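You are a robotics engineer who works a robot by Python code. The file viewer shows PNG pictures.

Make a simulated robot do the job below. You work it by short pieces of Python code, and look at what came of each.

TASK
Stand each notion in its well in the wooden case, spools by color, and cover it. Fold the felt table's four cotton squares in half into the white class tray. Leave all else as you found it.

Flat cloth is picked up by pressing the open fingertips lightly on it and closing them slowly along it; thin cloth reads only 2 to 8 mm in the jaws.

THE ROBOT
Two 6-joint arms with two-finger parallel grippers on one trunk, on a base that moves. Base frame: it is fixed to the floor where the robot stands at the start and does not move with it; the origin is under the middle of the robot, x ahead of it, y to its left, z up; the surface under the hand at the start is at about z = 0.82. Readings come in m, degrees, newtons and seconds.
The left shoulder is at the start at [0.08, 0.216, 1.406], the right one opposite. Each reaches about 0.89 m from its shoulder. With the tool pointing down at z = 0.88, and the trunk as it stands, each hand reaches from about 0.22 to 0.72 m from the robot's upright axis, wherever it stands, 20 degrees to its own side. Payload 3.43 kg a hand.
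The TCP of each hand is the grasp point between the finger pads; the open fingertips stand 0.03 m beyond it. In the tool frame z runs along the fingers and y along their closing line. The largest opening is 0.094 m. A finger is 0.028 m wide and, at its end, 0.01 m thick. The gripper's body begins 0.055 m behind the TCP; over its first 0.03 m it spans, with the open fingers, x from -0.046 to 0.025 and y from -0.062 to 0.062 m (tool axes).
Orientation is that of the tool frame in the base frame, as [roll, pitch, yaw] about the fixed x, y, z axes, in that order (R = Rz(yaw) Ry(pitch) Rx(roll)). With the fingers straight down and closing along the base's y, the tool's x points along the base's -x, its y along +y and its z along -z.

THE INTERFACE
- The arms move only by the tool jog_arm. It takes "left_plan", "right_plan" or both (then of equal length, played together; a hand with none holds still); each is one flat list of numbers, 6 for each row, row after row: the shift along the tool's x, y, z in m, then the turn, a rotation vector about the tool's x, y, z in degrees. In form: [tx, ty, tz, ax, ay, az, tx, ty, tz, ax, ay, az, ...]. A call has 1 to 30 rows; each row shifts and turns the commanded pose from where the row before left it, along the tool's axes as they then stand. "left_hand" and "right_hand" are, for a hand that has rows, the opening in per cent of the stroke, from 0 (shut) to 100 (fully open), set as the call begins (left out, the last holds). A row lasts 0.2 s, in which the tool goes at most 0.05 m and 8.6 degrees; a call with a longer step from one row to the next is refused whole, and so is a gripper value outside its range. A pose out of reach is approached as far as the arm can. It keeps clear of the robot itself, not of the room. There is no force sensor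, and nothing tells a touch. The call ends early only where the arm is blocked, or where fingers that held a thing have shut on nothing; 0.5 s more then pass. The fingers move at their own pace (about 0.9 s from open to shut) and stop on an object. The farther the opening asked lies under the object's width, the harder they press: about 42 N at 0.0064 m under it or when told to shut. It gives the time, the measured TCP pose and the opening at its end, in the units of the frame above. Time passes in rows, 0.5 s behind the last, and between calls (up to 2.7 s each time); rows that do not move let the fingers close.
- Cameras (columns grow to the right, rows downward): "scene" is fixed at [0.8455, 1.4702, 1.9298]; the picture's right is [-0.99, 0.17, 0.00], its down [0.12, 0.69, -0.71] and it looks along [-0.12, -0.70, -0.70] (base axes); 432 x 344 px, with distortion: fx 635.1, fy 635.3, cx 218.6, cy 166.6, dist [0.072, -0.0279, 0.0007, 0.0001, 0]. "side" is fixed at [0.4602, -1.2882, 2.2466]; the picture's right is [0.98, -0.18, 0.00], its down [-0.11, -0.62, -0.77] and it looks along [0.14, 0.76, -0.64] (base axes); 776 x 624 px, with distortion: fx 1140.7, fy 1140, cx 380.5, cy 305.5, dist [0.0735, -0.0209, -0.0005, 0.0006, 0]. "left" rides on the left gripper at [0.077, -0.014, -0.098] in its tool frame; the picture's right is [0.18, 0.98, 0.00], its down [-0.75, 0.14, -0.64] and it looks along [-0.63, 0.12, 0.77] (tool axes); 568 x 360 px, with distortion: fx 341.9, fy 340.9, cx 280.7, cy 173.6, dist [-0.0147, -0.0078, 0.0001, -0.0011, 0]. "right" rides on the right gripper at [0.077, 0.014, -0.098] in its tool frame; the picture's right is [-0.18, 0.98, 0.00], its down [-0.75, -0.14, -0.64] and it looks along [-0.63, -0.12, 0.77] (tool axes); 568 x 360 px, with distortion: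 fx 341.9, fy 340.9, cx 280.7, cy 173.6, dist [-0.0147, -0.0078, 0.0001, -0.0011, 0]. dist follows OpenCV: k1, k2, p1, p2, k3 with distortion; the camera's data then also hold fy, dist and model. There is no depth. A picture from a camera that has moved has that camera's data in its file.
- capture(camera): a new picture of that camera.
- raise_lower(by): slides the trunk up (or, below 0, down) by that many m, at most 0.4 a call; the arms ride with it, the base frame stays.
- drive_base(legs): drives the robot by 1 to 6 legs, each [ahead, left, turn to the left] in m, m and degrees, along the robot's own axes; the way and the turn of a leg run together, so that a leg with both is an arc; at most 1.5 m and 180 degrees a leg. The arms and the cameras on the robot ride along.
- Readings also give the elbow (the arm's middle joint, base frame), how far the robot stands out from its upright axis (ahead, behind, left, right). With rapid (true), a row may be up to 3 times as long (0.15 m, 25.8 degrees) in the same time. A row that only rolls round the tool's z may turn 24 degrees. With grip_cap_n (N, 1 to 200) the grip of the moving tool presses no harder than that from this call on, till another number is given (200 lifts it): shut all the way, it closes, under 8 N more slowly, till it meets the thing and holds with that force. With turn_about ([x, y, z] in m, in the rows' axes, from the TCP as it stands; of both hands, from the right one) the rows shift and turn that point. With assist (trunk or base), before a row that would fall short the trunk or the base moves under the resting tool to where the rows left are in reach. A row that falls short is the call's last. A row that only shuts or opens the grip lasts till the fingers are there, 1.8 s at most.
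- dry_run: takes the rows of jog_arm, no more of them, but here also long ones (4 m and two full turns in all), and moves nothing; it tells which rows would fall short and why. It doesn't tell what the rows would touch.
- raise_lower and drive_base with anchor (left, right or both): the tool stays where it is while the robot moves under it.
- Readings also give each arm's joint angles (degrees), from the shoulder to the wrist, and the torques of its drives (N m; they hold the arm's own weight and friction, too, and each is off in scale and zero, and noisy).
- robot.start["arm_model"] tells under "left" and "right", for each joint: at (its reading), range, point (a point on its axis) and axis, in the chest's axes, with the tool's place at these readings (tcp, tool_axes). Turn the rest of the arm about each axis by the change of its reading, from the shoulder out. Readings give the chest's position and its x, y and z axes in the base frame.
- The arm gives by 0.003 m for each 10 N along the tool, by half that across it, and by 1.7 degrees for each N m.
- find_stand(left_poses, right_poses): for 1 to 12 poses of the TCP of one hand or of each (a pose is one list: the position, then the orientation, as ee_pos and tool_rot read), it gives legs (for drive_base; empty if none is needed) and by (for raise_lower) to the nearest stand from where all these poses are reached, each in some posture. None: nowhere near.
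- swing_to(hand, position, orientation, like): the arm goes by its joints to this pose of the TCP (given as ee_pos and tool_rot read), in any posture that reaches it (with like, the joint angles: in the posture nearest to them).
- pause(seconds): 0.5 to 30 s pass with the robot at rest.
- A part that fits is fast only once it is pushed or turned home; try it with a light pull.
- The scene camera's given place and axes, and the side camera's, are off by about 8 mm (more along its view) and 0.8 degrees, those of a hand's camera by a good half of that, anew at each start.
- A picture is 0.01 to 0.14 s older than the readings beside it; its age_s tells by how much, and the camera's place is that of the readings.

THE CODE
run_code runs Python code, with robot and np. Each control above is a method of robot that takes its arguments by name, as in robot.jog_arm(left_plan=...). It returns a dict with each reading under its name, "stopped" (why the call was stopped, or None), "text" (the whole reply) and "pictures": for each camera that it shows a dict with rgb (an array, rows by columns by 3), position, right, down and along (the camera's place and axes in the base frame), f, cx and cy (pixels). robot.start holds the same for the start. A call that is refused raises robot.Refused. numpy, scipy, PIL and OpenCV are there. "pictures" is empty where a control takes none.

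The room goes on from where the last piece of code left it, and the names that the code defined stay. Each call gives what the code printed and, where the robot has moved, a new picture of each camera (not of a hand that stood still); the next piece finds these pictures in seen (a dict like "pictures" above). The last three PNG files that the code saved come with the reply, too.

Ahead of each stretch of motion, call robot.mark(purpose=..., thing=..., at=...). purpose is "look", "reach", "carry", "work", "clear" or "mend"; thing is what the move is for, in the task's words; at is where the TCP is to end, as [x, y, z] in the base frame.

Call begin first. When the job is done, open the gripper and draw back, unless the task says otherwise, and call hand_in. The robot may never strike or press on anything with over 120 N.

Request:
begin()

```text
The code runs in /workdir/runs/start0.
time_s: 0.0
left_ee_pos: [0.4105, 0.5182, 0.9592]
left_tool_rot: [180.0, -0.1, -180.0]
left_finger_gap: 0.0941
left_joint angles: [42.5, 17.2, 0.0, 96.5, 0.0, -113.7, -42.4]
left_joint torques: [-0.23, 16.49, -0.74, 5.73, 0.18, -0.19, -0.15]
left_elbow: [0.185, 0.312, 1.071]
right_ee_pos: [0.5769, -0.0081, 0.9893]
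right_tool_rot: [-180.0, 0.0, 180.0]
right_finger_gap: 0.0941
right_joint angles: [-22.7, 32.7, 0.0, 77.2, 0.0, -109.9, 22.7]
right_joint torques: [-0.69, 18.57, -0.04, 6.4, 0.04, -0.04, 0.09]
right_elbow: [0.29, -0.128, 1.121]
trunk travel left (down, up): [-0.738, 0.102]
robot x, y, heading: [-0.0029, -0.0018, 0.1]
stands out: [0.63, 0.33, 0.58, 0.31]
chest position: [0.0003, 0.0003, 1.4062]
chest axes: [[1.0, 0.0, -0.0002], [0.0, 1.0, -0.0001], [0.0002, 0.0001, 1.0]]
at 0 s; pictures: scene, right, left, side
```

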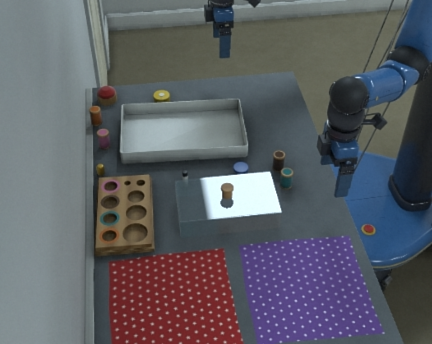

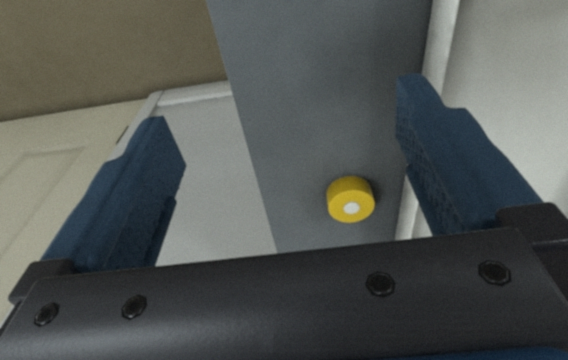

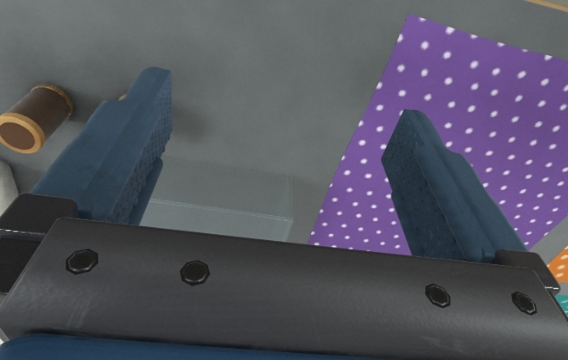

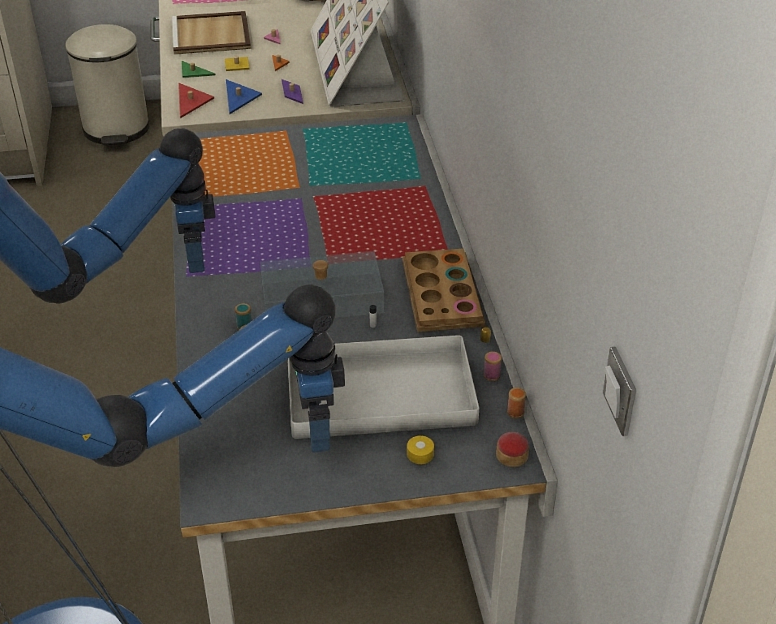

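```python
import cv2, json
from PIL import Image
print(robot.start.keys())
for k,v in robot.start.items():
    if k not in ('pictures','text'): print(k, v)
for c,p in robot.start['pictures'].items():
    print(c, {k:(v if k!='rgb' else v.shape) for k,v in p.items()})
def save(name, rgb, box=None, s=1):
    im = rgb if box is None else rgb[box[1]:box[3], box[0]:box[2]]
    im = cv2.resize(im, None, fx=s, fy=s, interpolation=cv2.INTER_CUBIC)
    Image.fromarray(im).save(name)
P=robot.start['pictures']
save('a.png',P['scene']['rgb'],(80,70,320,270),5)
save('b.png',P['side']['rgb'],(220,230,560,490),4)
save('c.png',P['side']['rgb'],(140,0,480,290),3.5)
```

```text
dict_keys(['stopped', 'text', 'time_s', 'left_ee_pos', 'left_tool_rot', 'left_finger_gap', 'left_joint angles', 'left_joint torques', 'left_elbow', 'right_ee_pos', 'right_tool_rot', 'right_finger_gap', 'right_joint angles', 'right_joint torques', 'right_elbow', 'trunk travel left (down, up)', 'robot x, y, heading', 'stands out', 'chest position', 'chest axes', 'pictures', 'arm_model'])
stopped None
time_s 0.0
left_ee_pos [0.4105, 0.5182, 0.9592]
left_tool_rot [180.0, -0.1, -180.0]
left_finger_gap 0.0941
left_joint angles [42.5, 17.2, 0.0, 96.5, 0.0, -113.7, -42.4]
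left_joint torques [-0.23, 16.49, -0.74, 5.73, 0.18, -0.19, -0.15]
left_elbow [0.185, 0.312, 1.071]
right_ee_pos [0.5769, -0.0081, 0.9893]
right_tool_rot [-180.0, 0.0, 180.0]
right_finger_gap 0.0941
right_joint angles [-22.7, 32.7, 0.0, 77.2, 0.0, -109.9, 22.7]
right_joint torques [-0.69, 18.57, -0.04, 6.4, 0.04, -0.04, 0.09]
right_elbow [0.29, -0.128, 1.121]
trunk travel left (down, up) [-0.738, 0.102]
robot x, y, heading [-0.0029, -0.0018, 0.1]
stands out [0.63, 0.33, 0.58, 0.31]
chest position [0.0003, 0.0003, 1.4062]
chest axes [[1.0, 0.0, -0.0002], [0.0, 1.0, -0.0001], [0.0002, 0.0001, 1.0]]
arm_model {'left': {'at': [42.48, 17.17, 0.0, 96.49, 0.0, -113.72, -42.45], 'range': [[-107.0, 107.0], [-66.0, 124.0], [0.0, 0.0], [2.0, 147.0], [-164.0, 164.0], [-115.0, 115.0], [-172.0, 172.0]], 'point': [[0.0796, 0.2155, 0.1021], [0.0797, 0.2155, 0.0003], [0.1034, 0.2372, -0.1036], [0.1847, 0.3116, -0.3351], [0.2643, 0.3845, -0.3282], [0.4102, 0.5181, -0.2415], [0.4101, 0.5181, -0.3115]], 'axis': [[-0.0002, -0.0001, 1.0], [0.6754, -0.7375, 0.0001], [0.0, 0.0, 0.0], [0.6754, -0.7375, 0.0001], [-0.6754, -0.6186, -0.4015], [0.6754, -0.7375, 0.0], [0.0006, 0.0006, 1.0]], 'slides': [False, False, False, False, False, False, False], 'tcp': [0.4101, 0.518, -0.4465], 'tool_axes': [[-1.0, -0.0006, 0.0006], [-0.0006, 1.0, -0.0006], [-0.0006, -0.0006, -1.0]]}, 'right': {'at': [-22.67, 32.72, 0.0, 77.17, -0.02, -109.9, 22.69], 'range': [[-107.0, 107.0], [-66.0, 124.0], [0.0, 0.0], [2.0, 147.0], [-164.0, 164.0], [-115.0, 115.0], [-172.0, 172.0]], 'point': [[0.0796, -0.2158, 0.1021], [0.0797, -0.2158, 0.0002], [0.1339, -0.1931, -0.0913], [0.2892, -0.1282, -0.2847], [0.389, -0.0865, -0.2849], [0.5764, -0.0083, -0.2114], [0.5764, -0.0083, -0.2814]], 'axis': [[0.0002, 0.0001, -1.0], [0.3855,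 -0.9227, 0.0], [0.0, 0.0, 0.0], [0.3855, -0.9227, 0.0], [0.8676, 0.3624, 0.3404], [0.3853, -0.9228, 0.0003], [0.0002, -0.0003, -1.0]], 'slides': [False, False, False, False, False, False, False], 'tcp': [0.5764, -0.0083, -0.4164], 'tool_axes': [[-1.0, 0.0004, -0.0002], [0.0004, 1.0, -0.0003], [0.0002, -0.0003, -1.0]]}}
scene {'position': array([0.8455, 1.4702, 1.9298]), 'right': array([-0.9859,  0.1675,  0.    ]), 'down': array([ 0.1174,  0.6912, -0.7131]), 'along': array([-0.1194, -0.703 , -0.7011]), 'f': 635.1, 'cx': 218.6, 'cy': 166.6, 'fy': 635.3, 'dist': array([ 0.072 , -0.0279,  0.0007,  0.0001,  0.    ]), 'model': 'radial', 'age_s': 0.103, 'rgb': (344, 432, 3)}
right {'position': array([0.5   , 0.006 , 1.0877]), 'right': array([1.837e-01, 9.829e-01, 4.000e-04]), 'down': array([ 0.754 , -0.1412,  0.6416]), 'along': array([ 0.6307, -0.1175, -0.7671]), 'f': 341.9, 'cx': 280.7, 'cy': 173.6, 'fy': 340.9, 'dist': array([-0.0147, -0.0078,  0.0001, -0.0011,  0.    ]), 'model': 'radial', 'age_s': 0.105, 'rgb': (360, 568, 3)}
left {'position': array([0.3338, 0.5037, 1.0572]), 'right': array([-1.854e-01,  9.827e-01,  4.000e-04]), 'down': array([0.7544, 0.1421, 0.6408]), 'along': array([ 0.6296,  0.1191, -0.7677]), 'f': 341.9, 'cx': 280.7, 'cy': 173.6, 'fy': 340.9, 'dist': array([-0.0147, -0.0078,  0.0001, -0.0011,  0.    ]), 'model': 'radial', 'age_s': 0.108, 'rgb': (360, 568, 3)}
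side {'position': array([ 0.4602, -1.2882,  2.2466]), 'right': array([ 0.9842, -0.1769,  0.    ]), 'down': array([-0.1124, -0.625 , -0.7725]), 'along': array([ 0.1367,  0.7603, -0.6351]), 'f': 1140.7, 'cx': 380.5, 'cy': 305.5, 'fy': 1140.0, 'dist': array([ 0.0735, -0.0209, -0.0005,  0.0006,  0.    ]), 'model': 'radial', 'age_s': 0.096, 'rgb': (624, 776, 3)}
at 0 s; pictures: a.png, b.png, c.png
```

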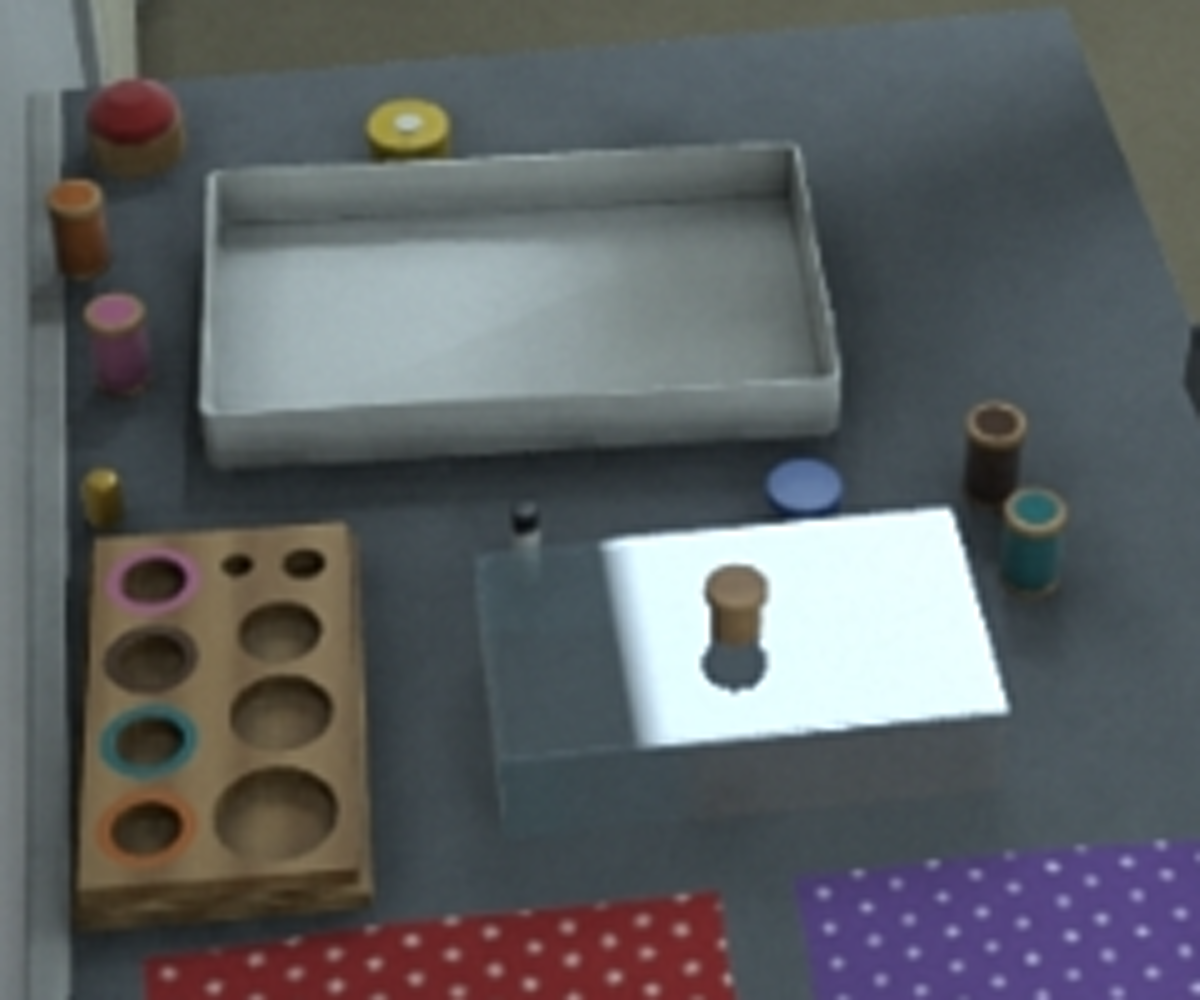

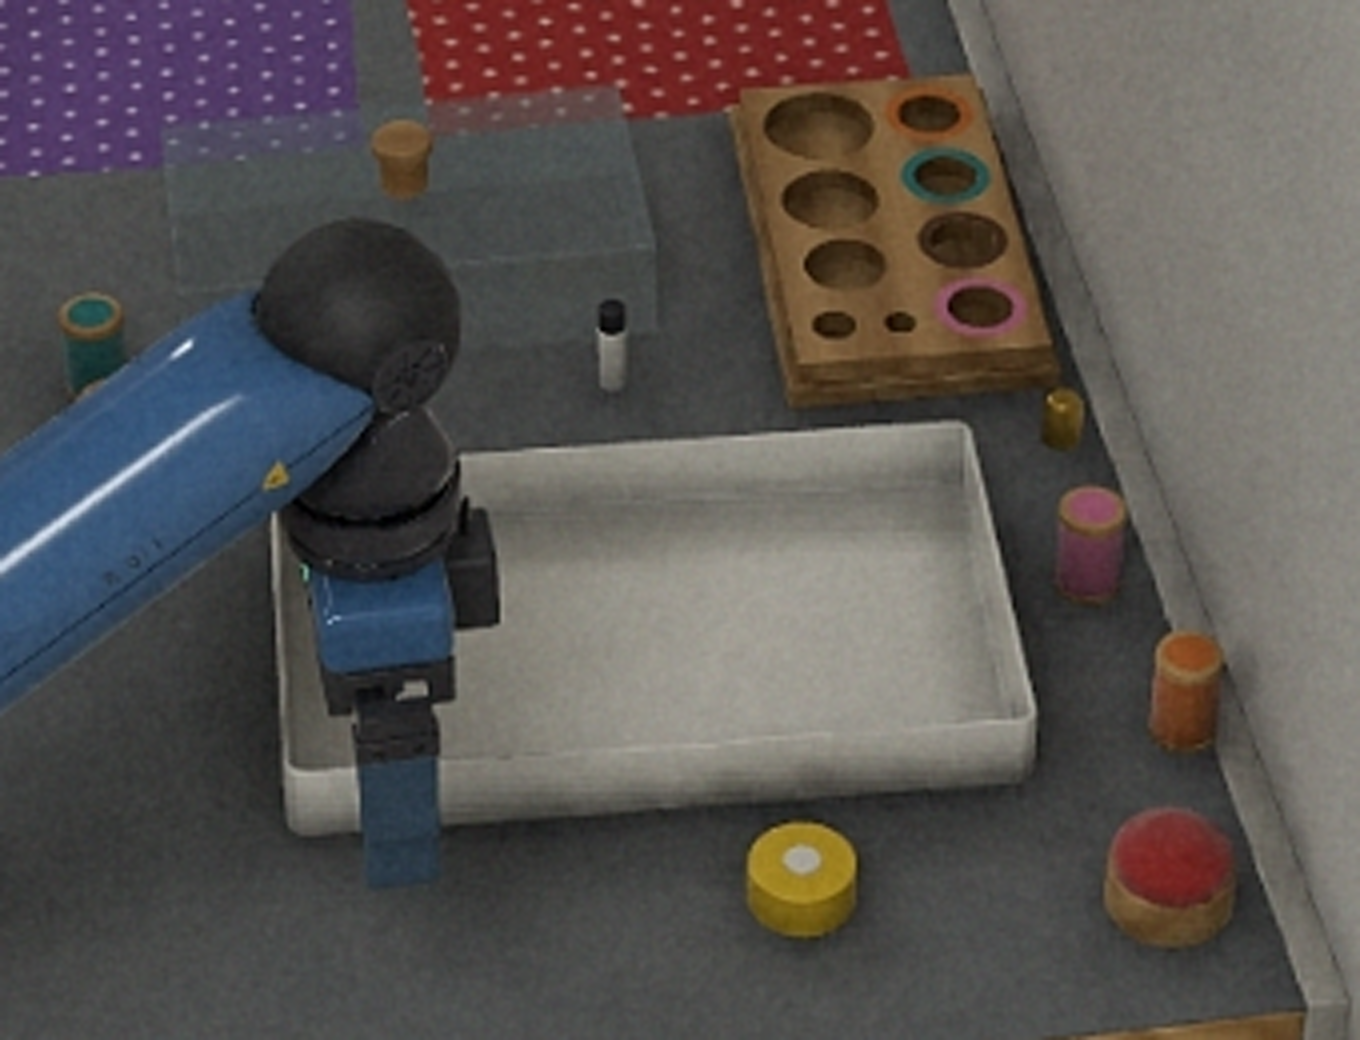

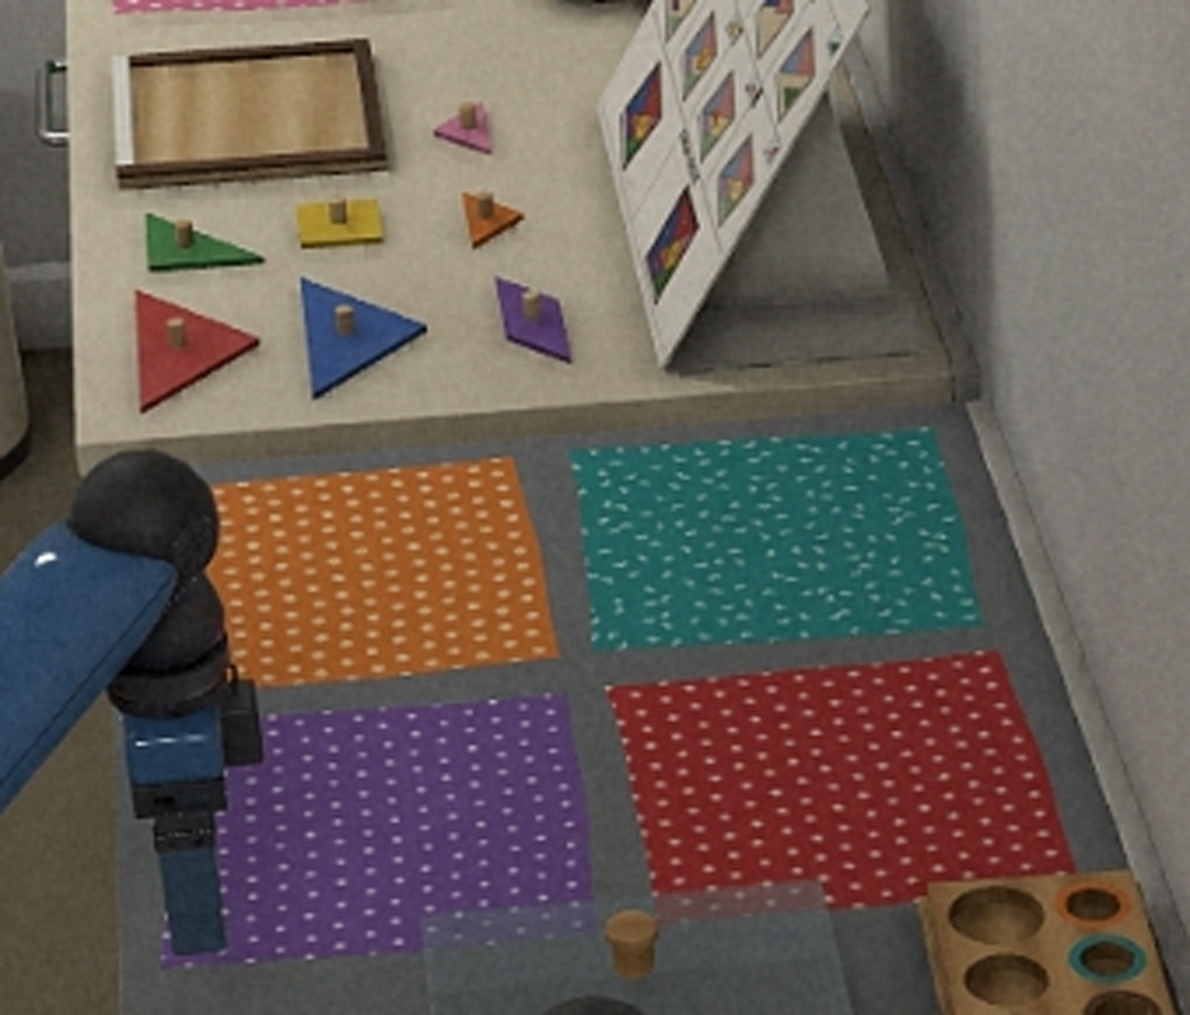

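```python
from scipy.spatial.transform import Rotation as Rot
from scipy.optimize import least_squares
np.set_printoptions(precision=4, suppress=True, linewidth=160)
def Kd(p):
    return np.array([[p['f'],0,p['cx']],[0,p.get('fy',p['f']),p['cy']],[0,0,1.]]), np.array(p['dist'],float)
def Rc(p):
    R=np.array([p['right'],p['down'],p['along']],float)
    u,s,vt=np.linalg.svd(R); return u@vt
def proj(p,X):
    X=np.atleast_2d(np.array(X,float)); K,d=Kd(p)
    c=(X-np.array(p['position']))@Rc(p).T
    x=c[:,0]/c[:,2]; y=c[:,1]/c[:,2]; r2=x*x+y*y
    f=1+d[0]*r2+d[1]*r2*r2+d[4]*r2**3
    xd=x*f+2*d[2]*x*y+d[3]*(r2+2*x*x); yd=y*f+d[2]*(r2+2*y*y)+2*d[3]*x*y
    return np.stack([K[0,0]*xd+K[0,2],K[1,1]*yd+K[1,2]],1)
def ray(p,uv):
    K,d=Kd(p)
    n=cv2.undistortPoints(np.array(uv,float).reshape(-1,1,2),K,d).reshape(-1,2)
    v=np.c_[n,np.ones(len(n))]@Rc(p)
    return v/np.linalg.norm(v,axis=1,keepdims=True)
def onz(p,uv,z):
    v=ray(p,uv); o=np.array(p['position']); t=(z-o[2])/v[:,2]
    r=o+v*t[:,None]
    return r[0] if len(r)==1 else r
def tri(obs):
    A=np.zeros((3,3)); b=np.zeros(3); L=[]
    for p,uv in obs:
        v=ray(p,uv)[0]; o=np.array(p['position']); M=np.eye(3)-np.outer(v,v); A+=M; b+=M@o; L.append((M,o))
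    X=np.linalg.solve(A,b)
    return X, [round(float(np.linalg.norm(M@(X-o))),4) for M,o in L]
def crop2px(pt,box,s): return ((pt[0]+0.5)/s-0.5+box[0],(pt[1]+0.5)/s-0.5+box[1])
A=lambda x,y: crop2px((x,y),(80,70),5)
B=lambda x,y: crop2px((x,y),(220,230),4)
C=lambda x,y: crop2px((x,y),(140,0),3.5)
sc,sd=P['scene'],P['side']
pairs={
'pin_top':(A(134,103),B(1173,845)),
'tape_top':(A(408,123),B(801,860)),
'orange_top':(A(76,195),B(1188,654)),
'pink_top':(A(116,312),B(1092,507)),
'teal_top':(A(1035,509),B(92,313)),
'thimble_top':(A(101,479),B(1063,399)),
'tube_top':(A(525,510),B(612,307)),
'knob_top':(A(736,582),B(402,140)),
'w_pink':(A(153,581),B(981,306)),
'w_brown':(A(150,659),B(963,239)),
'w_teal':(A(148,741),B(945,175)),
'w_orange':(A(146,829),B(928,114)),
'w_big':(A(276,813),B(819,126)),
'w_mid':(A(281,712),B(830,199)),
'w_small':(A(280,631),B(845,264)),
'w_thim':(A(304,563),B(834,324)),
'w_tube':(A(237,565),B(900,322)),
'tray_c1':(A(210,174),B(1032,716)),
'tray_c2':(A(797,145),B(287,768)),
'tray_c3':(A(203,413),B(966,424)),
'cov1':(A(476,556),B(655,243)),
'cov2':(A(498,761),B(618,88)),
'cov3':(A(1008,710),B(163,128)),
'red_c':(A(146,959),C(1078,880)),
'purp_c':(A(799,877),C(598,935)),
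}
for k,(a,b) in pairs.items():
    X,e=tri([(sc,a),(sd,b)]); print(k,X,e)
```

```text
pin_top [0.9202 0.0106 0.8288] [0.003, 0.003]
tape_top [0.7673 0.0405 0.8175] [0.0004, 0.0004]
orange_top [0.9529 0.1072 0.8446] [0.0025, 0.0025]
pink_top [0.9354 0.2075 0.8459] [0.0024, 0.0024]
teal_top [0.5004 0.4275 0.8464] [0.0016, 0.0016]
thimble_top [0.949  0.3077 0.8246] [0.0019, 0.0019]
tube_top [0.7454 0.3875 0.847 ] [0.0006, 0.0006]
knob_top [0.6593 0.4876 0.8848] [0.0004, 0.0004]
w_pink [0.9268 0.3828 0.8247] [0.0018, 0.0018]
w_brown [0.9302 0.4345 0.8257] [0.0015, 0.0015]
w_teal [0.9332 0.486  0.8264] [0.0013, 0.0013]
w_orange [0.9363 0.5377 0.8263] [0.0012, 0.0012]
w_big [0.8789 0.5381 0.826 ] [0.0013, 0.0013]
w_mid [0.8721 0.478  0.8256] [0.0012, 0.0012]
w_small [0.8687 0.4264 0.825 ] [0.0012, 0.0012]
w_thim [0.8539 0.3827 0.8242] [0.0011, 0.0011]
w_tube [0.8859 0.3785 0.8242] [0.0012, 0.0012]
tray_c1 [0.88   0.0904 0.8357] [0.001, 0.001]
tray_c2 [0.5573 0.1175 0.8343] [0.0013, 0.0013]
tray_c3 [0.8954 0.2831 0.8381] [0.0015, 0.0015]
cov1 [0.7729 0.4224 0.8552] [0.0005, 0.0005]
cov2 [0.7776 0.55   0.8553] [0.0001, 0.0001]
cov3 [0.5469 0.558  0.8546] [0.0007, 0.0007]
red_c [0.9413 0.5922 0.8039] [0.0011, 0.0011]
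purp_c [0.6498 0.5938 0.8007] [0.0007, 0.0007]
at 0 s; pictures: none, as the robot has not moved
```

```python
def Rtool(rpy): return Rot.from_euler('xyz',rpy,degrees=True).as_matrix()
def finger_pts(pos,rpy,gap):
    R=Rtool(rpy); out=[]
    for s in (1,-1):
        for x in (-0.014,0.014):
            for y in (gap/2,gap/2+0.01):
                out.append(np.array(pos)+R@np.array([x,s*y,0.03]))
    return np.array(out)
def overlay(p,pts,box,s,name=None,col=(255,0,0),r=2,gamma=1.0):
    im=p['rgb'][box[1]:box[3],box[0]:box[2]]
    if gamma!=1: im=(255*(im/255.)**gamma).astype(np.uint8)
    im=cv2.resize(im,None,fx=s,fy=s,interpolation=cv2.INTER_CUBIC).copy()
    if pts is not None and len(pts):
        for u,v in proj(p,pts):
            cv2.circle(im,(int(round((u-box[0]+0.5)*s-0.5)),int(round((v-box[1]+0.5)*s-0.5))),r,col,-1)
    if name: Image.fromarray(im).save(name)
    return im
S=robot.start
fl=finger_pts(S['left_ee_pos'],S['left_tool_rot'],0.0941); fr=finger_pts(S['right_ee_pos'],S['right_tool_rot'],0.0941)
i1=overlay(sc,fl,(315,130,375,210),8,gamma=.7); i2=overlay(sc,fr,(195,0,255,80),8,gamma=.7)
i3=overlay(sd,fl,(165,205,225,285),8,gamma=.7); i4=overlay(sd,fr,(290,385,350,465),8,gamma=.7)
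Image.fromarray(np.vstack([np.hstack([i1,i2]),np.hstack([i3,i4])])).save('a.png')
overlay(P['left'],fl,(0,0,568,360),2.5,'b.png',gamma=.7); overlay(P['right'],fr,(0,0,568,360),2.5,'c.png',gamma=.7)
```

```text
at 0 s; pictures: a.png, b.png, c.png
```

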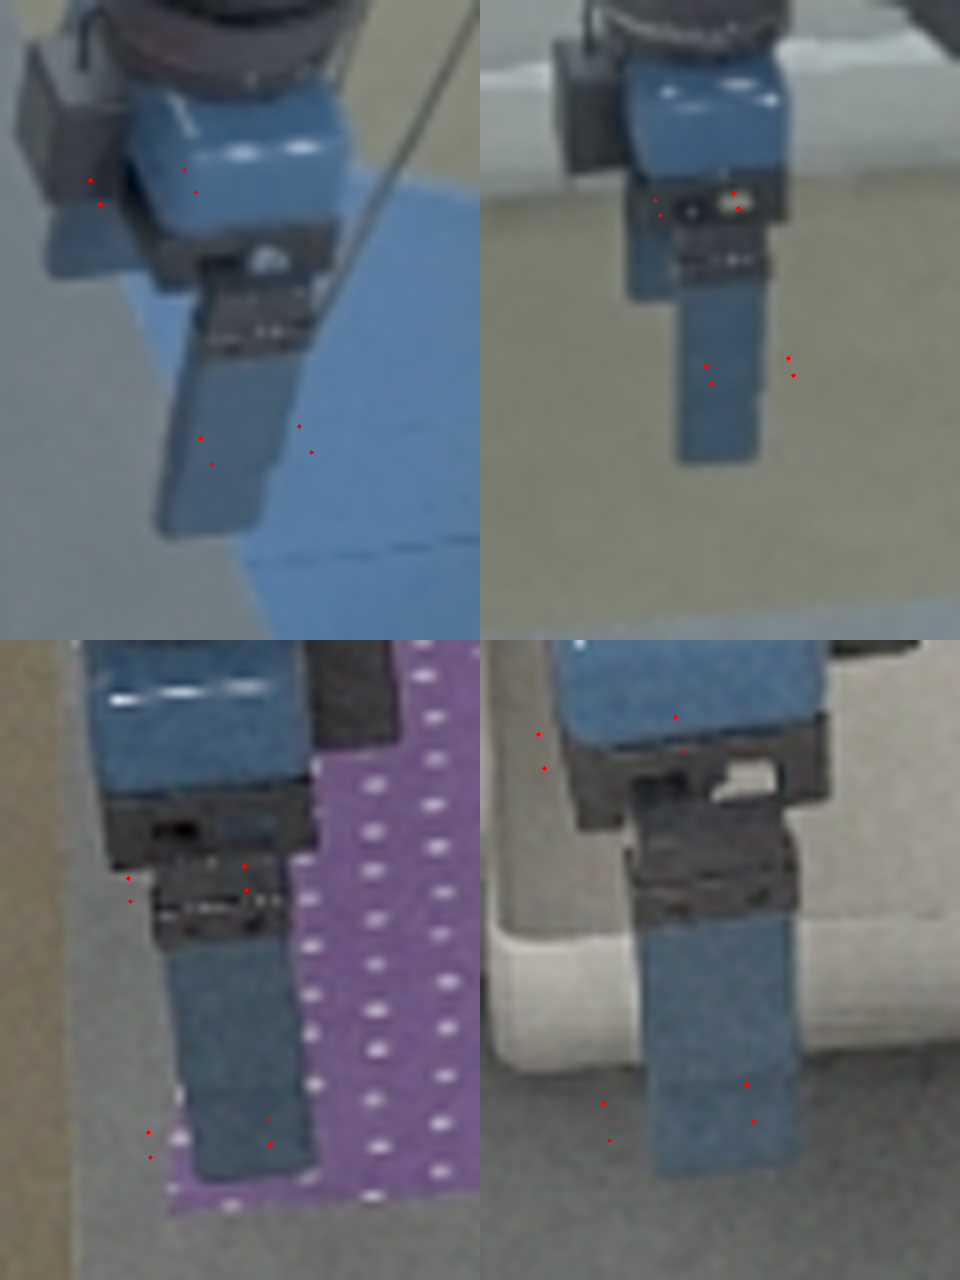

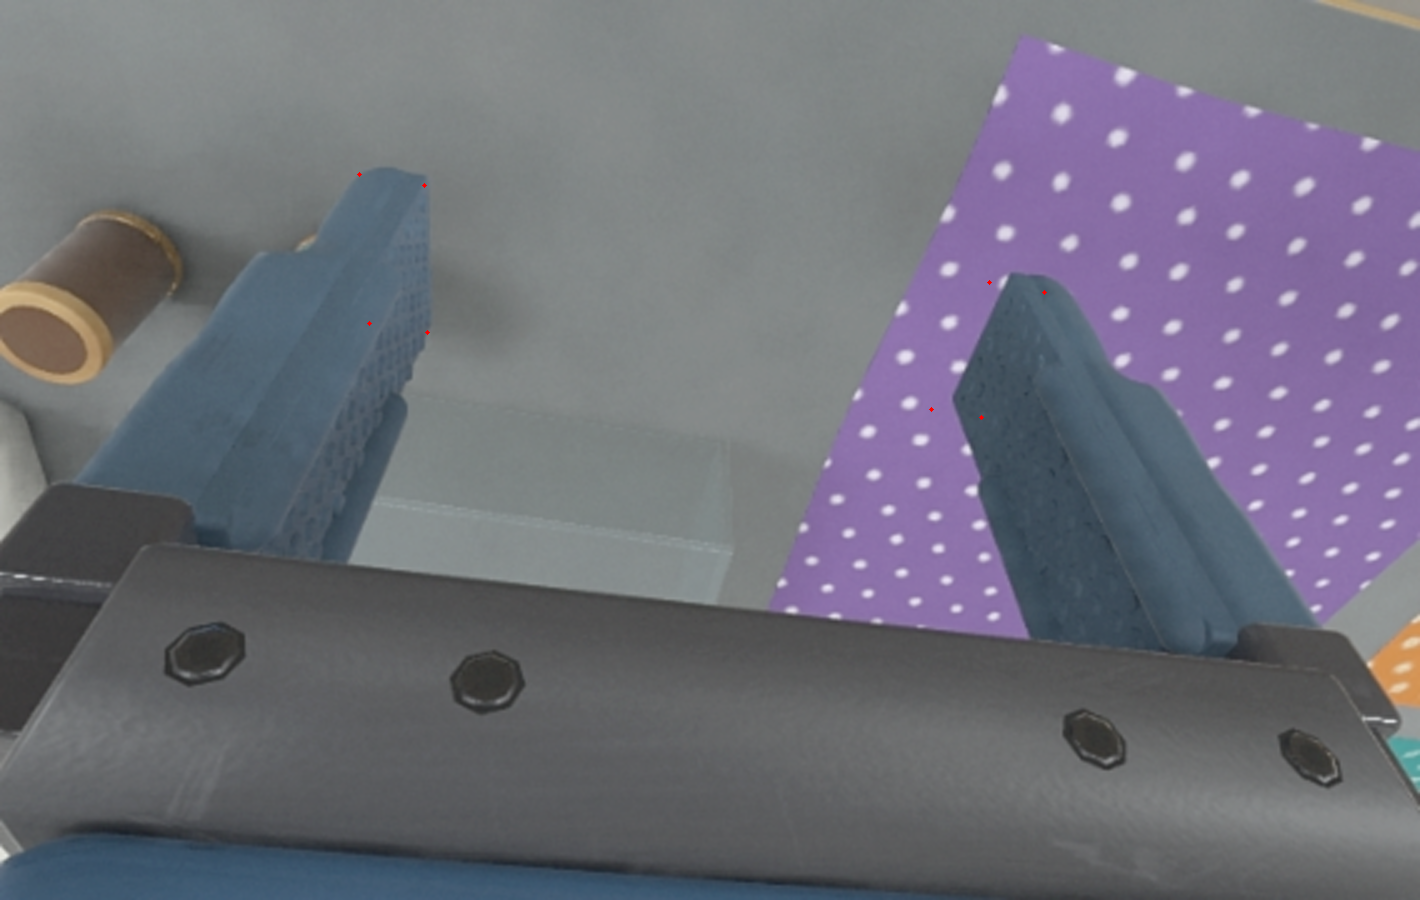

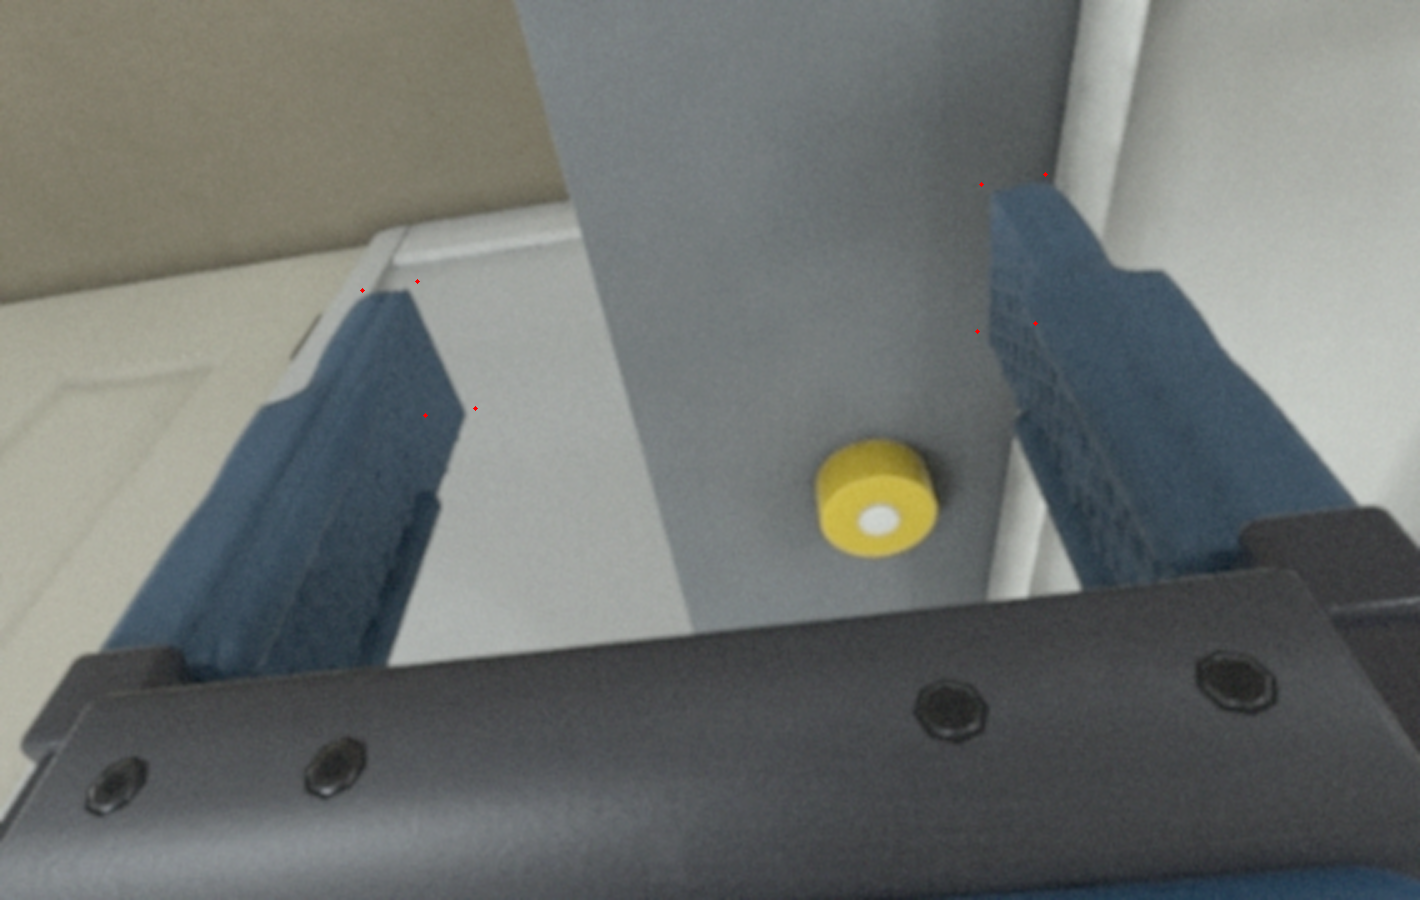

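```python
PICS={}   # name -> dict(pic, cam, toolpos, toolR)
def reg(name,cam,p,state=None):
    d=dict(p); d['cam']=cam
    if cam in('left','right'):
        d['tp']=np.array(state[cam+'_ee_pos']); d['tR']=Rtool(state[cam+'_tool_rot'])
    PICS[name]=d; return d
for c in P: reg(c+'0',c,P[c],S)
CAMS=['scene','side','left','right']
CORR={c:np.zeros(6) for c in CAMS}
def cor(p,corr=None,cam=None):
    cam=cam or p['cam']; d=(corr or CORR)[cam]
    R=Rc(p); q=dict(p)
    q['position']=np.array(p['position'])+R.T@d[:3]
    R2=Rot.from_rotvec(d[3:]).as_matrix()@R
    q['right'],q['down'],q['along']=R2
    return q
OBS=[]  # (pointname, picname, uv, sigma)
KNOWN={}; TOOLPT={}; INIT={}; ZG={}  # ZG: point-> plane group name
def ob(pt,pic,uv,s=0.7): OBS.append((pt,pic,np.array(uv,float),s))
for k,(a,b) in pairs.items():
    s=1.0 if k in('pin_top','thimble_top','red_c','purp_c') or k.startswith('tray') else 0.4
    ob(k,'scene0',a,s); ob(k,'side0',b,s)
def known(name,X,pic,uv,s=0.6): KNOWN[name]=np.array(X); ob(name,pic,uv,s)
def tp(st,h,v): return np.array(st[h+'_ee_pos'])+Rtool(st[h+'_tool_rot'])@np.array(v)
g=0.0487
known('k1',tp(S,'left',[0,g+0.008,0.03]),'scene0',crop2px((213,535),(315,130),8))
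known('k2',tp(S,'right',[0,g+0.008,0.03]),'scene0',crop2px((718-480,464),(195,0),8))
known('k3',tp(S,'left',[0,-g-0.008,0.03]),'side0',crop2px((257,1178-640),(165,205),8))
known('k4',tp(S,'right',[0,-g-0.008,0.03]),'side0',crop2px((728-480,1171-640),(290,385),8))
H=lambda x,y: crop2px((x,y),(0,0),2.5)
known('l1',tp(S,'left',[0.014,-g,0.03]),'left0',H(427,177),2)
known('l2',tp(S,'left',[0.014,g,0.03]),'left0',H(1012,274),2)
known('l3',tp(S,'left',[-0.014,g,0.03]),'left0',H(953,399),2)
known('l4',tp(S,'left',[-0.014,-g,0.03]),'left0',H(430,330),2)
known('r1',tp(S,'right',[0.014,g,0.03]),'right0',H(992,190),2)
known('r2',tp(S,'right',[0.014,-g,0.03]),'right0',H(408,292),2)
known('r3',tp(S,'right',[-0.014,-g,0.03]),'right0',H(465,413),2)
known('r4',tp(S,'right',[-0.014,g,0.03]),'right0',H(989,340),2)
ob('tape_top','right0',H(879,520),0.7)
ob('brown_top','left0',H(50,332),1.0); ob('brown_top','scene0',A(996,421),0.4)
ob('purp_near','left0',H(1022,34),0.7); ob('purp_near','side0',C(161,968),0.7); ob('purp_near','scene0',(350.3,236),1.0)
ob('cov3','left0',H(732,550),1.5)
for k in ('purp_near','purp_c','red_c'): ZG[k]='table'
for k in pairs:
    if k.startswith('w_'): ZG[k]='case'
for k in ('orange_top','pink_top','teal_top','brown_top'): ZG[k]='spool'
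for k in ('cov1','cov2','cov3'): ZG[k]='cover'
PT={}; ZP={}
def BA(verbose=True,loss='soft_l1'):
    names=sorted({o[0] for o in OBS if o[0] not in KNOWN}); groups=sorted({ZG[n] for n in names if n in ZG})
    for n in names:
        if n not in PT:
            oo=[(cor(PICS[o[1]]),o[2]) for o in OBS if o[0]==n]
            PT[n]=tri(oo)[0] if len(oo)>1 else onz(oo[0][0],oo[0][1],ZP.get(ZG.get(n),0.82))
    x0=np.r_[np.concatenate([CORR[c] for c in CAMS]),np.concatenate([PT[n] for n in names]),[np.mean([PT[n][2] for n in names if ZG.get(n)==g_]) for g_ in groups]]
    ix={n:i for i,n in enumerate(names)}
    bypic={}
    for o in OBS: bypic.setdefault(o[1],[]).append(o)
    def unpack(x):
        return {c:x[6*i:6*i+6] for i,c in enumerate(CAMS)}, x[24:24+3*len(names)].reshape(-1,3), dict(zip(groups,x[24+3*len(names):]))
    def res(x,detail=False):
        cr,X,Z=unpack(x); r=[]; det=[]
        for pn,oo in bypic.items():
            q=cor(PICS[pn],cr)
            uv=proj(q,[KNOWN[o[0]] if o[0] in KNOWN else X[ix[o[0]]] for o in oo])
            e=uv-np.array([o[2] for o in oo]); r.append((e/np.array([o[3] for o in oo])[:,None]).ravel())
            if detail: det+= [(o[0],pn,ee) for o,ee in zip(oo,e)]
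        for c in CAMS:
            sp,sr=(0.006,np.radians(0.5)) if c in('scene','side') else (0.003,np.radians(0.3))
            r.append(cr[c][:3]/sp); r.append(cr[c][3:]/sr)
        r.append(np.array([(X[ix[n]][2]-Z[ZG[n]])/0.0002 for n in names if n in ZG]))
        return det if detail else np.concatenate(r)
    sol=least_squares(res,x0,x_scale=0.001,loss=loss,f_scale=2.0)
    cr,X,Z=unpack(sol.x); CORR.update(cr); ZP.update(Z)
    for n in names: PT[n]=X[ix[n]]
    if verbose:
        for c in CAMS: print(c,(CORR[c][:3]*1000).round(1),np.degrees(CORR[c][3:]).round(2))
        print({k:round(float(v),4) for k,v in Z.items()})
        for n,pn,e in res(sol.x,True):
            if np.linalg.norm(e)>1.5: print('  res',n,pn,e.round(1))
    return sol
sol=BA()
for n in PT: print(n,PT[n])
```

```text
scene [ 6.9  1.8 -8.4] [-0.91 -0.18  0.38]
side [ 1.4 -5.3  6.6] [-0.05  0.36  0.02]
left [-1.8  0.9 -0.3] [ 0.26  0.17 -0.07]
right [ 0.3 -0.7  0.9] [-0.4   0.14  0.1 ]
{'case': 0.8432, 'cover': 0.8729, 'spool': 0.8661, 'table': 0.8189}
  res l4 left0 [ 0.4 -3.1]
  res r3 right0 [0.3 1.9]
brown_top [0.4909 0.3518 0.8661]
cov1 [0.7591 0.4133 0.8729]
cov2 [0.7634 0.5413 0.8728]
cov3 [0.5338 0.548  0.8729]
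knob_top [0.646  0.4778 0.9027]
orange_top [0.9388 0.0988 0.8661]
pin_top [0.9066 0.0019 0.8523]
pink_top [0.9213 0.1991 0.8661]
purp_c [0.6359 0.5843 0.8189]
purp_near [0.3813 0.5961 0.8189]
red_c [0.926  0.5849 0.8189]
tape_top [0.7543 0.0304 0.8423]
teal_top [0.4878 0.4167 0.8662]
thimble_top [0.9343 0.2996 0.8438]
tray_c1 [0.8659 0.0813 0.8581]
tray_c2 [0.5454 0.1059 0.8586]
tray_c3 [0.8812 0.2744 0.8578]
tube_top [0.7318 0.3779 0.8661]
w_big [0.8641 0.5301 0.8432]
w_brown [0.9155 0.4266 0.8432]
w_mid [0.8575 0.4698 0.8432]
w_orange [0.9213 0.5302 0.8432]
w_pink [0.9122 0.3746 0.8432]
w_small [0.8543 0.4179 0.8432]
w_teal [0.9183 0.4783 0.8432]
w_thim [0.8396 0.3739 0.8432]
w_tube [0.8714 0.3699 0.8432]
at 0 s; pictures: none, as the robot has not moved
```

```python
def ortho(p,z,xr,yr,res,name=None,grid=0.05,gamma=0.8,pts=None):
    # picture: up = +x, left = +y
    xs=np.arange(xr[1],xr[0],-res); ys=np.arange(yr[1],yr[0],-res)
    X,Y=np.meshgrid(xs,ys,indexing='ij')
    uv=proj(p,np.c_[X.ravel(),Y.ravel(),np.full(X.size,z)]).astype(np.float32)
    im=cv2.remap(p['rgb'],uv[:,0].reshape(X.shape),uv[:,1].reshape(X.shape),cv2.INTER_CUBIC)
    im=(255*(im/255.)**gamma).astype(np.uint8).copy()
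    if grid:
        ov=im.copy()
        for x in np.arange(np.ceil(xr[0]/grid)*grid,xr[1],grid):
            r=int(round((xr[1]-x)/res)); cv2.line(ov,(0,r),(im.shape[1],r),(255,255,0),1); cv2.putText(im,'%.3g'%x,(2,r-2),0,0.4,(255,255,0),1)
        for y in np.arange(np.ceil(yr[0]/grid)*grid,yr[1],grid):
            c=int(round((yr[1]-y)/res)); cv2.line(ov,(c,0),(c,im.shape[0]),(255,255,0),1); cv2.putText(im,'%.3g'%y,(c+2,12),0,0.4,(255,255,0),1)
        im=cv2.addWeighted(im,0.75,ov,0.25,0)
    if pts is not None:
        for q in pts: cv2.circle(im,(int(round((yr[1]-q[1])/res)),int(round((xr[1]-q[0])/res))),2,(255,0,0),-1)
    if name: Image.fromarray(im).save(name)
    return im
ortho(cor(PICS['side0']),0.819,(0.3,1.05),(-0.15,1.25),0.001,'a.png')
ortho(cor(PICS['scene0']),0.819,(0.3,1.05),(-0.15,1.0),0.001,'b.png')
i1=ortho(cor(PICS['side0']),0.8432,(0.8,0.98),(0.33,0.6),0.0003,grid=0.02)
i2=ortho(cor(PICS['scene0']),0.8432,(0.8,0.98),(0.33,0.6),0.0003,grid=0.02)
Image.fromarray(np.vstack([i1,i2])).save('c.png')
```

```text
at 0 s; pictures: a.png, b.png, c.png
```

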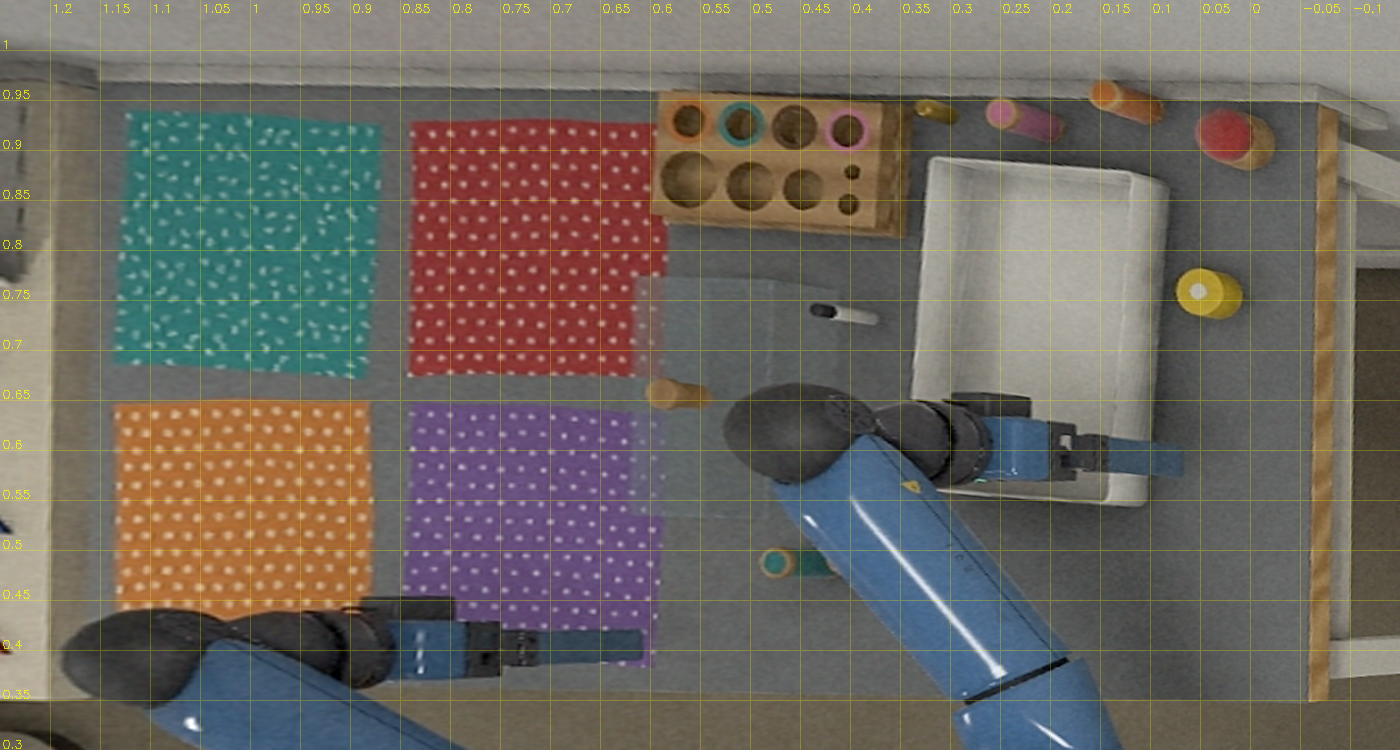

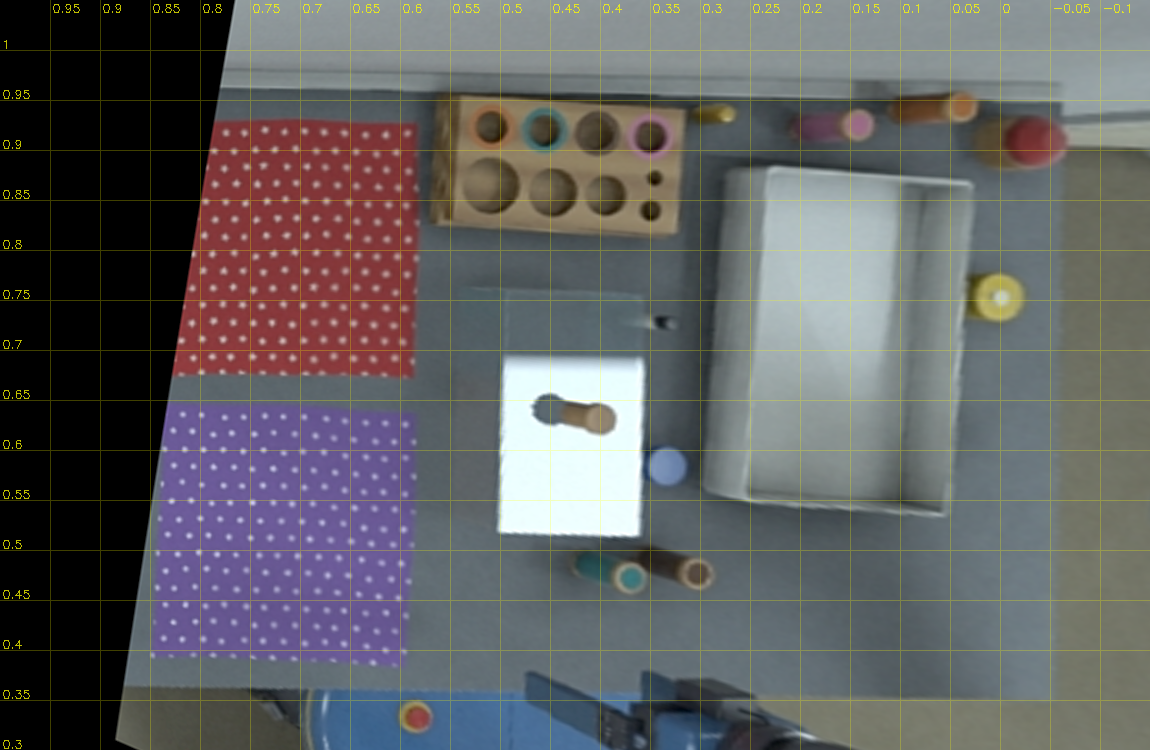

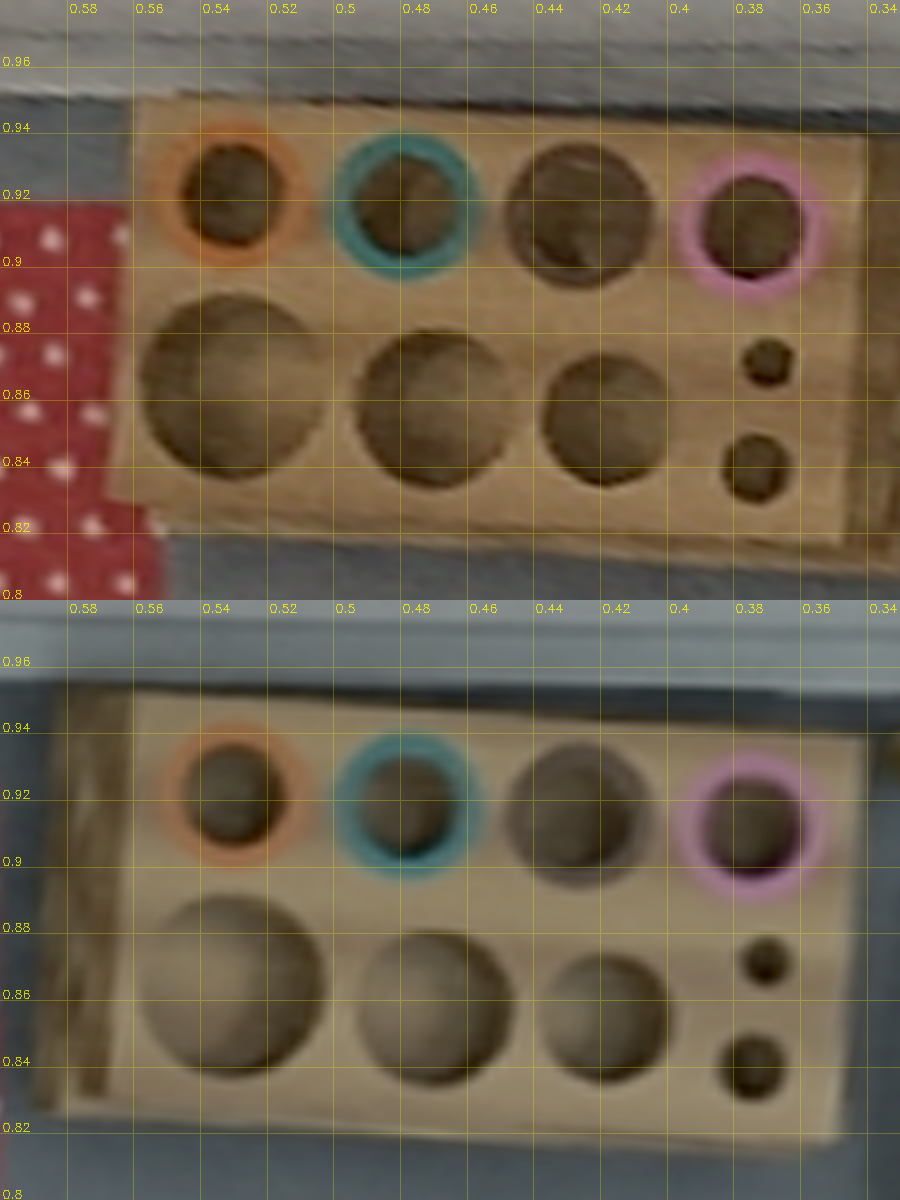

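```python
th=np.linspace(0,2*np.pi,73)
circ=lambda c,r,z: np.c_[c[0]+r*np.cos(th),c[1]+r*np.sin(th),np.full(len(th),z)]
ax=np.c_[np.zeros(15),np.zeros(15),np.arange(15)*0.1]
overlay(cor(PICS['scene0']),np.vstack([ax,circ((0,0),0.31,0.2)]),(290,0,432,344),4,'a.png',gamma=.6)
overlay(cor(PICS['side0']),np.vstack([ax,circ((0,0),0.31,0.2)]),(0,150,330,624),2.8,'b.png',gamma=.6)
overlay(cor(PICS['side0']),None,(170,440,590,624),3.2,'c.png',gamma=.6)
```

```text
at 0 s; pictures: a.png, b.png, c.png
```

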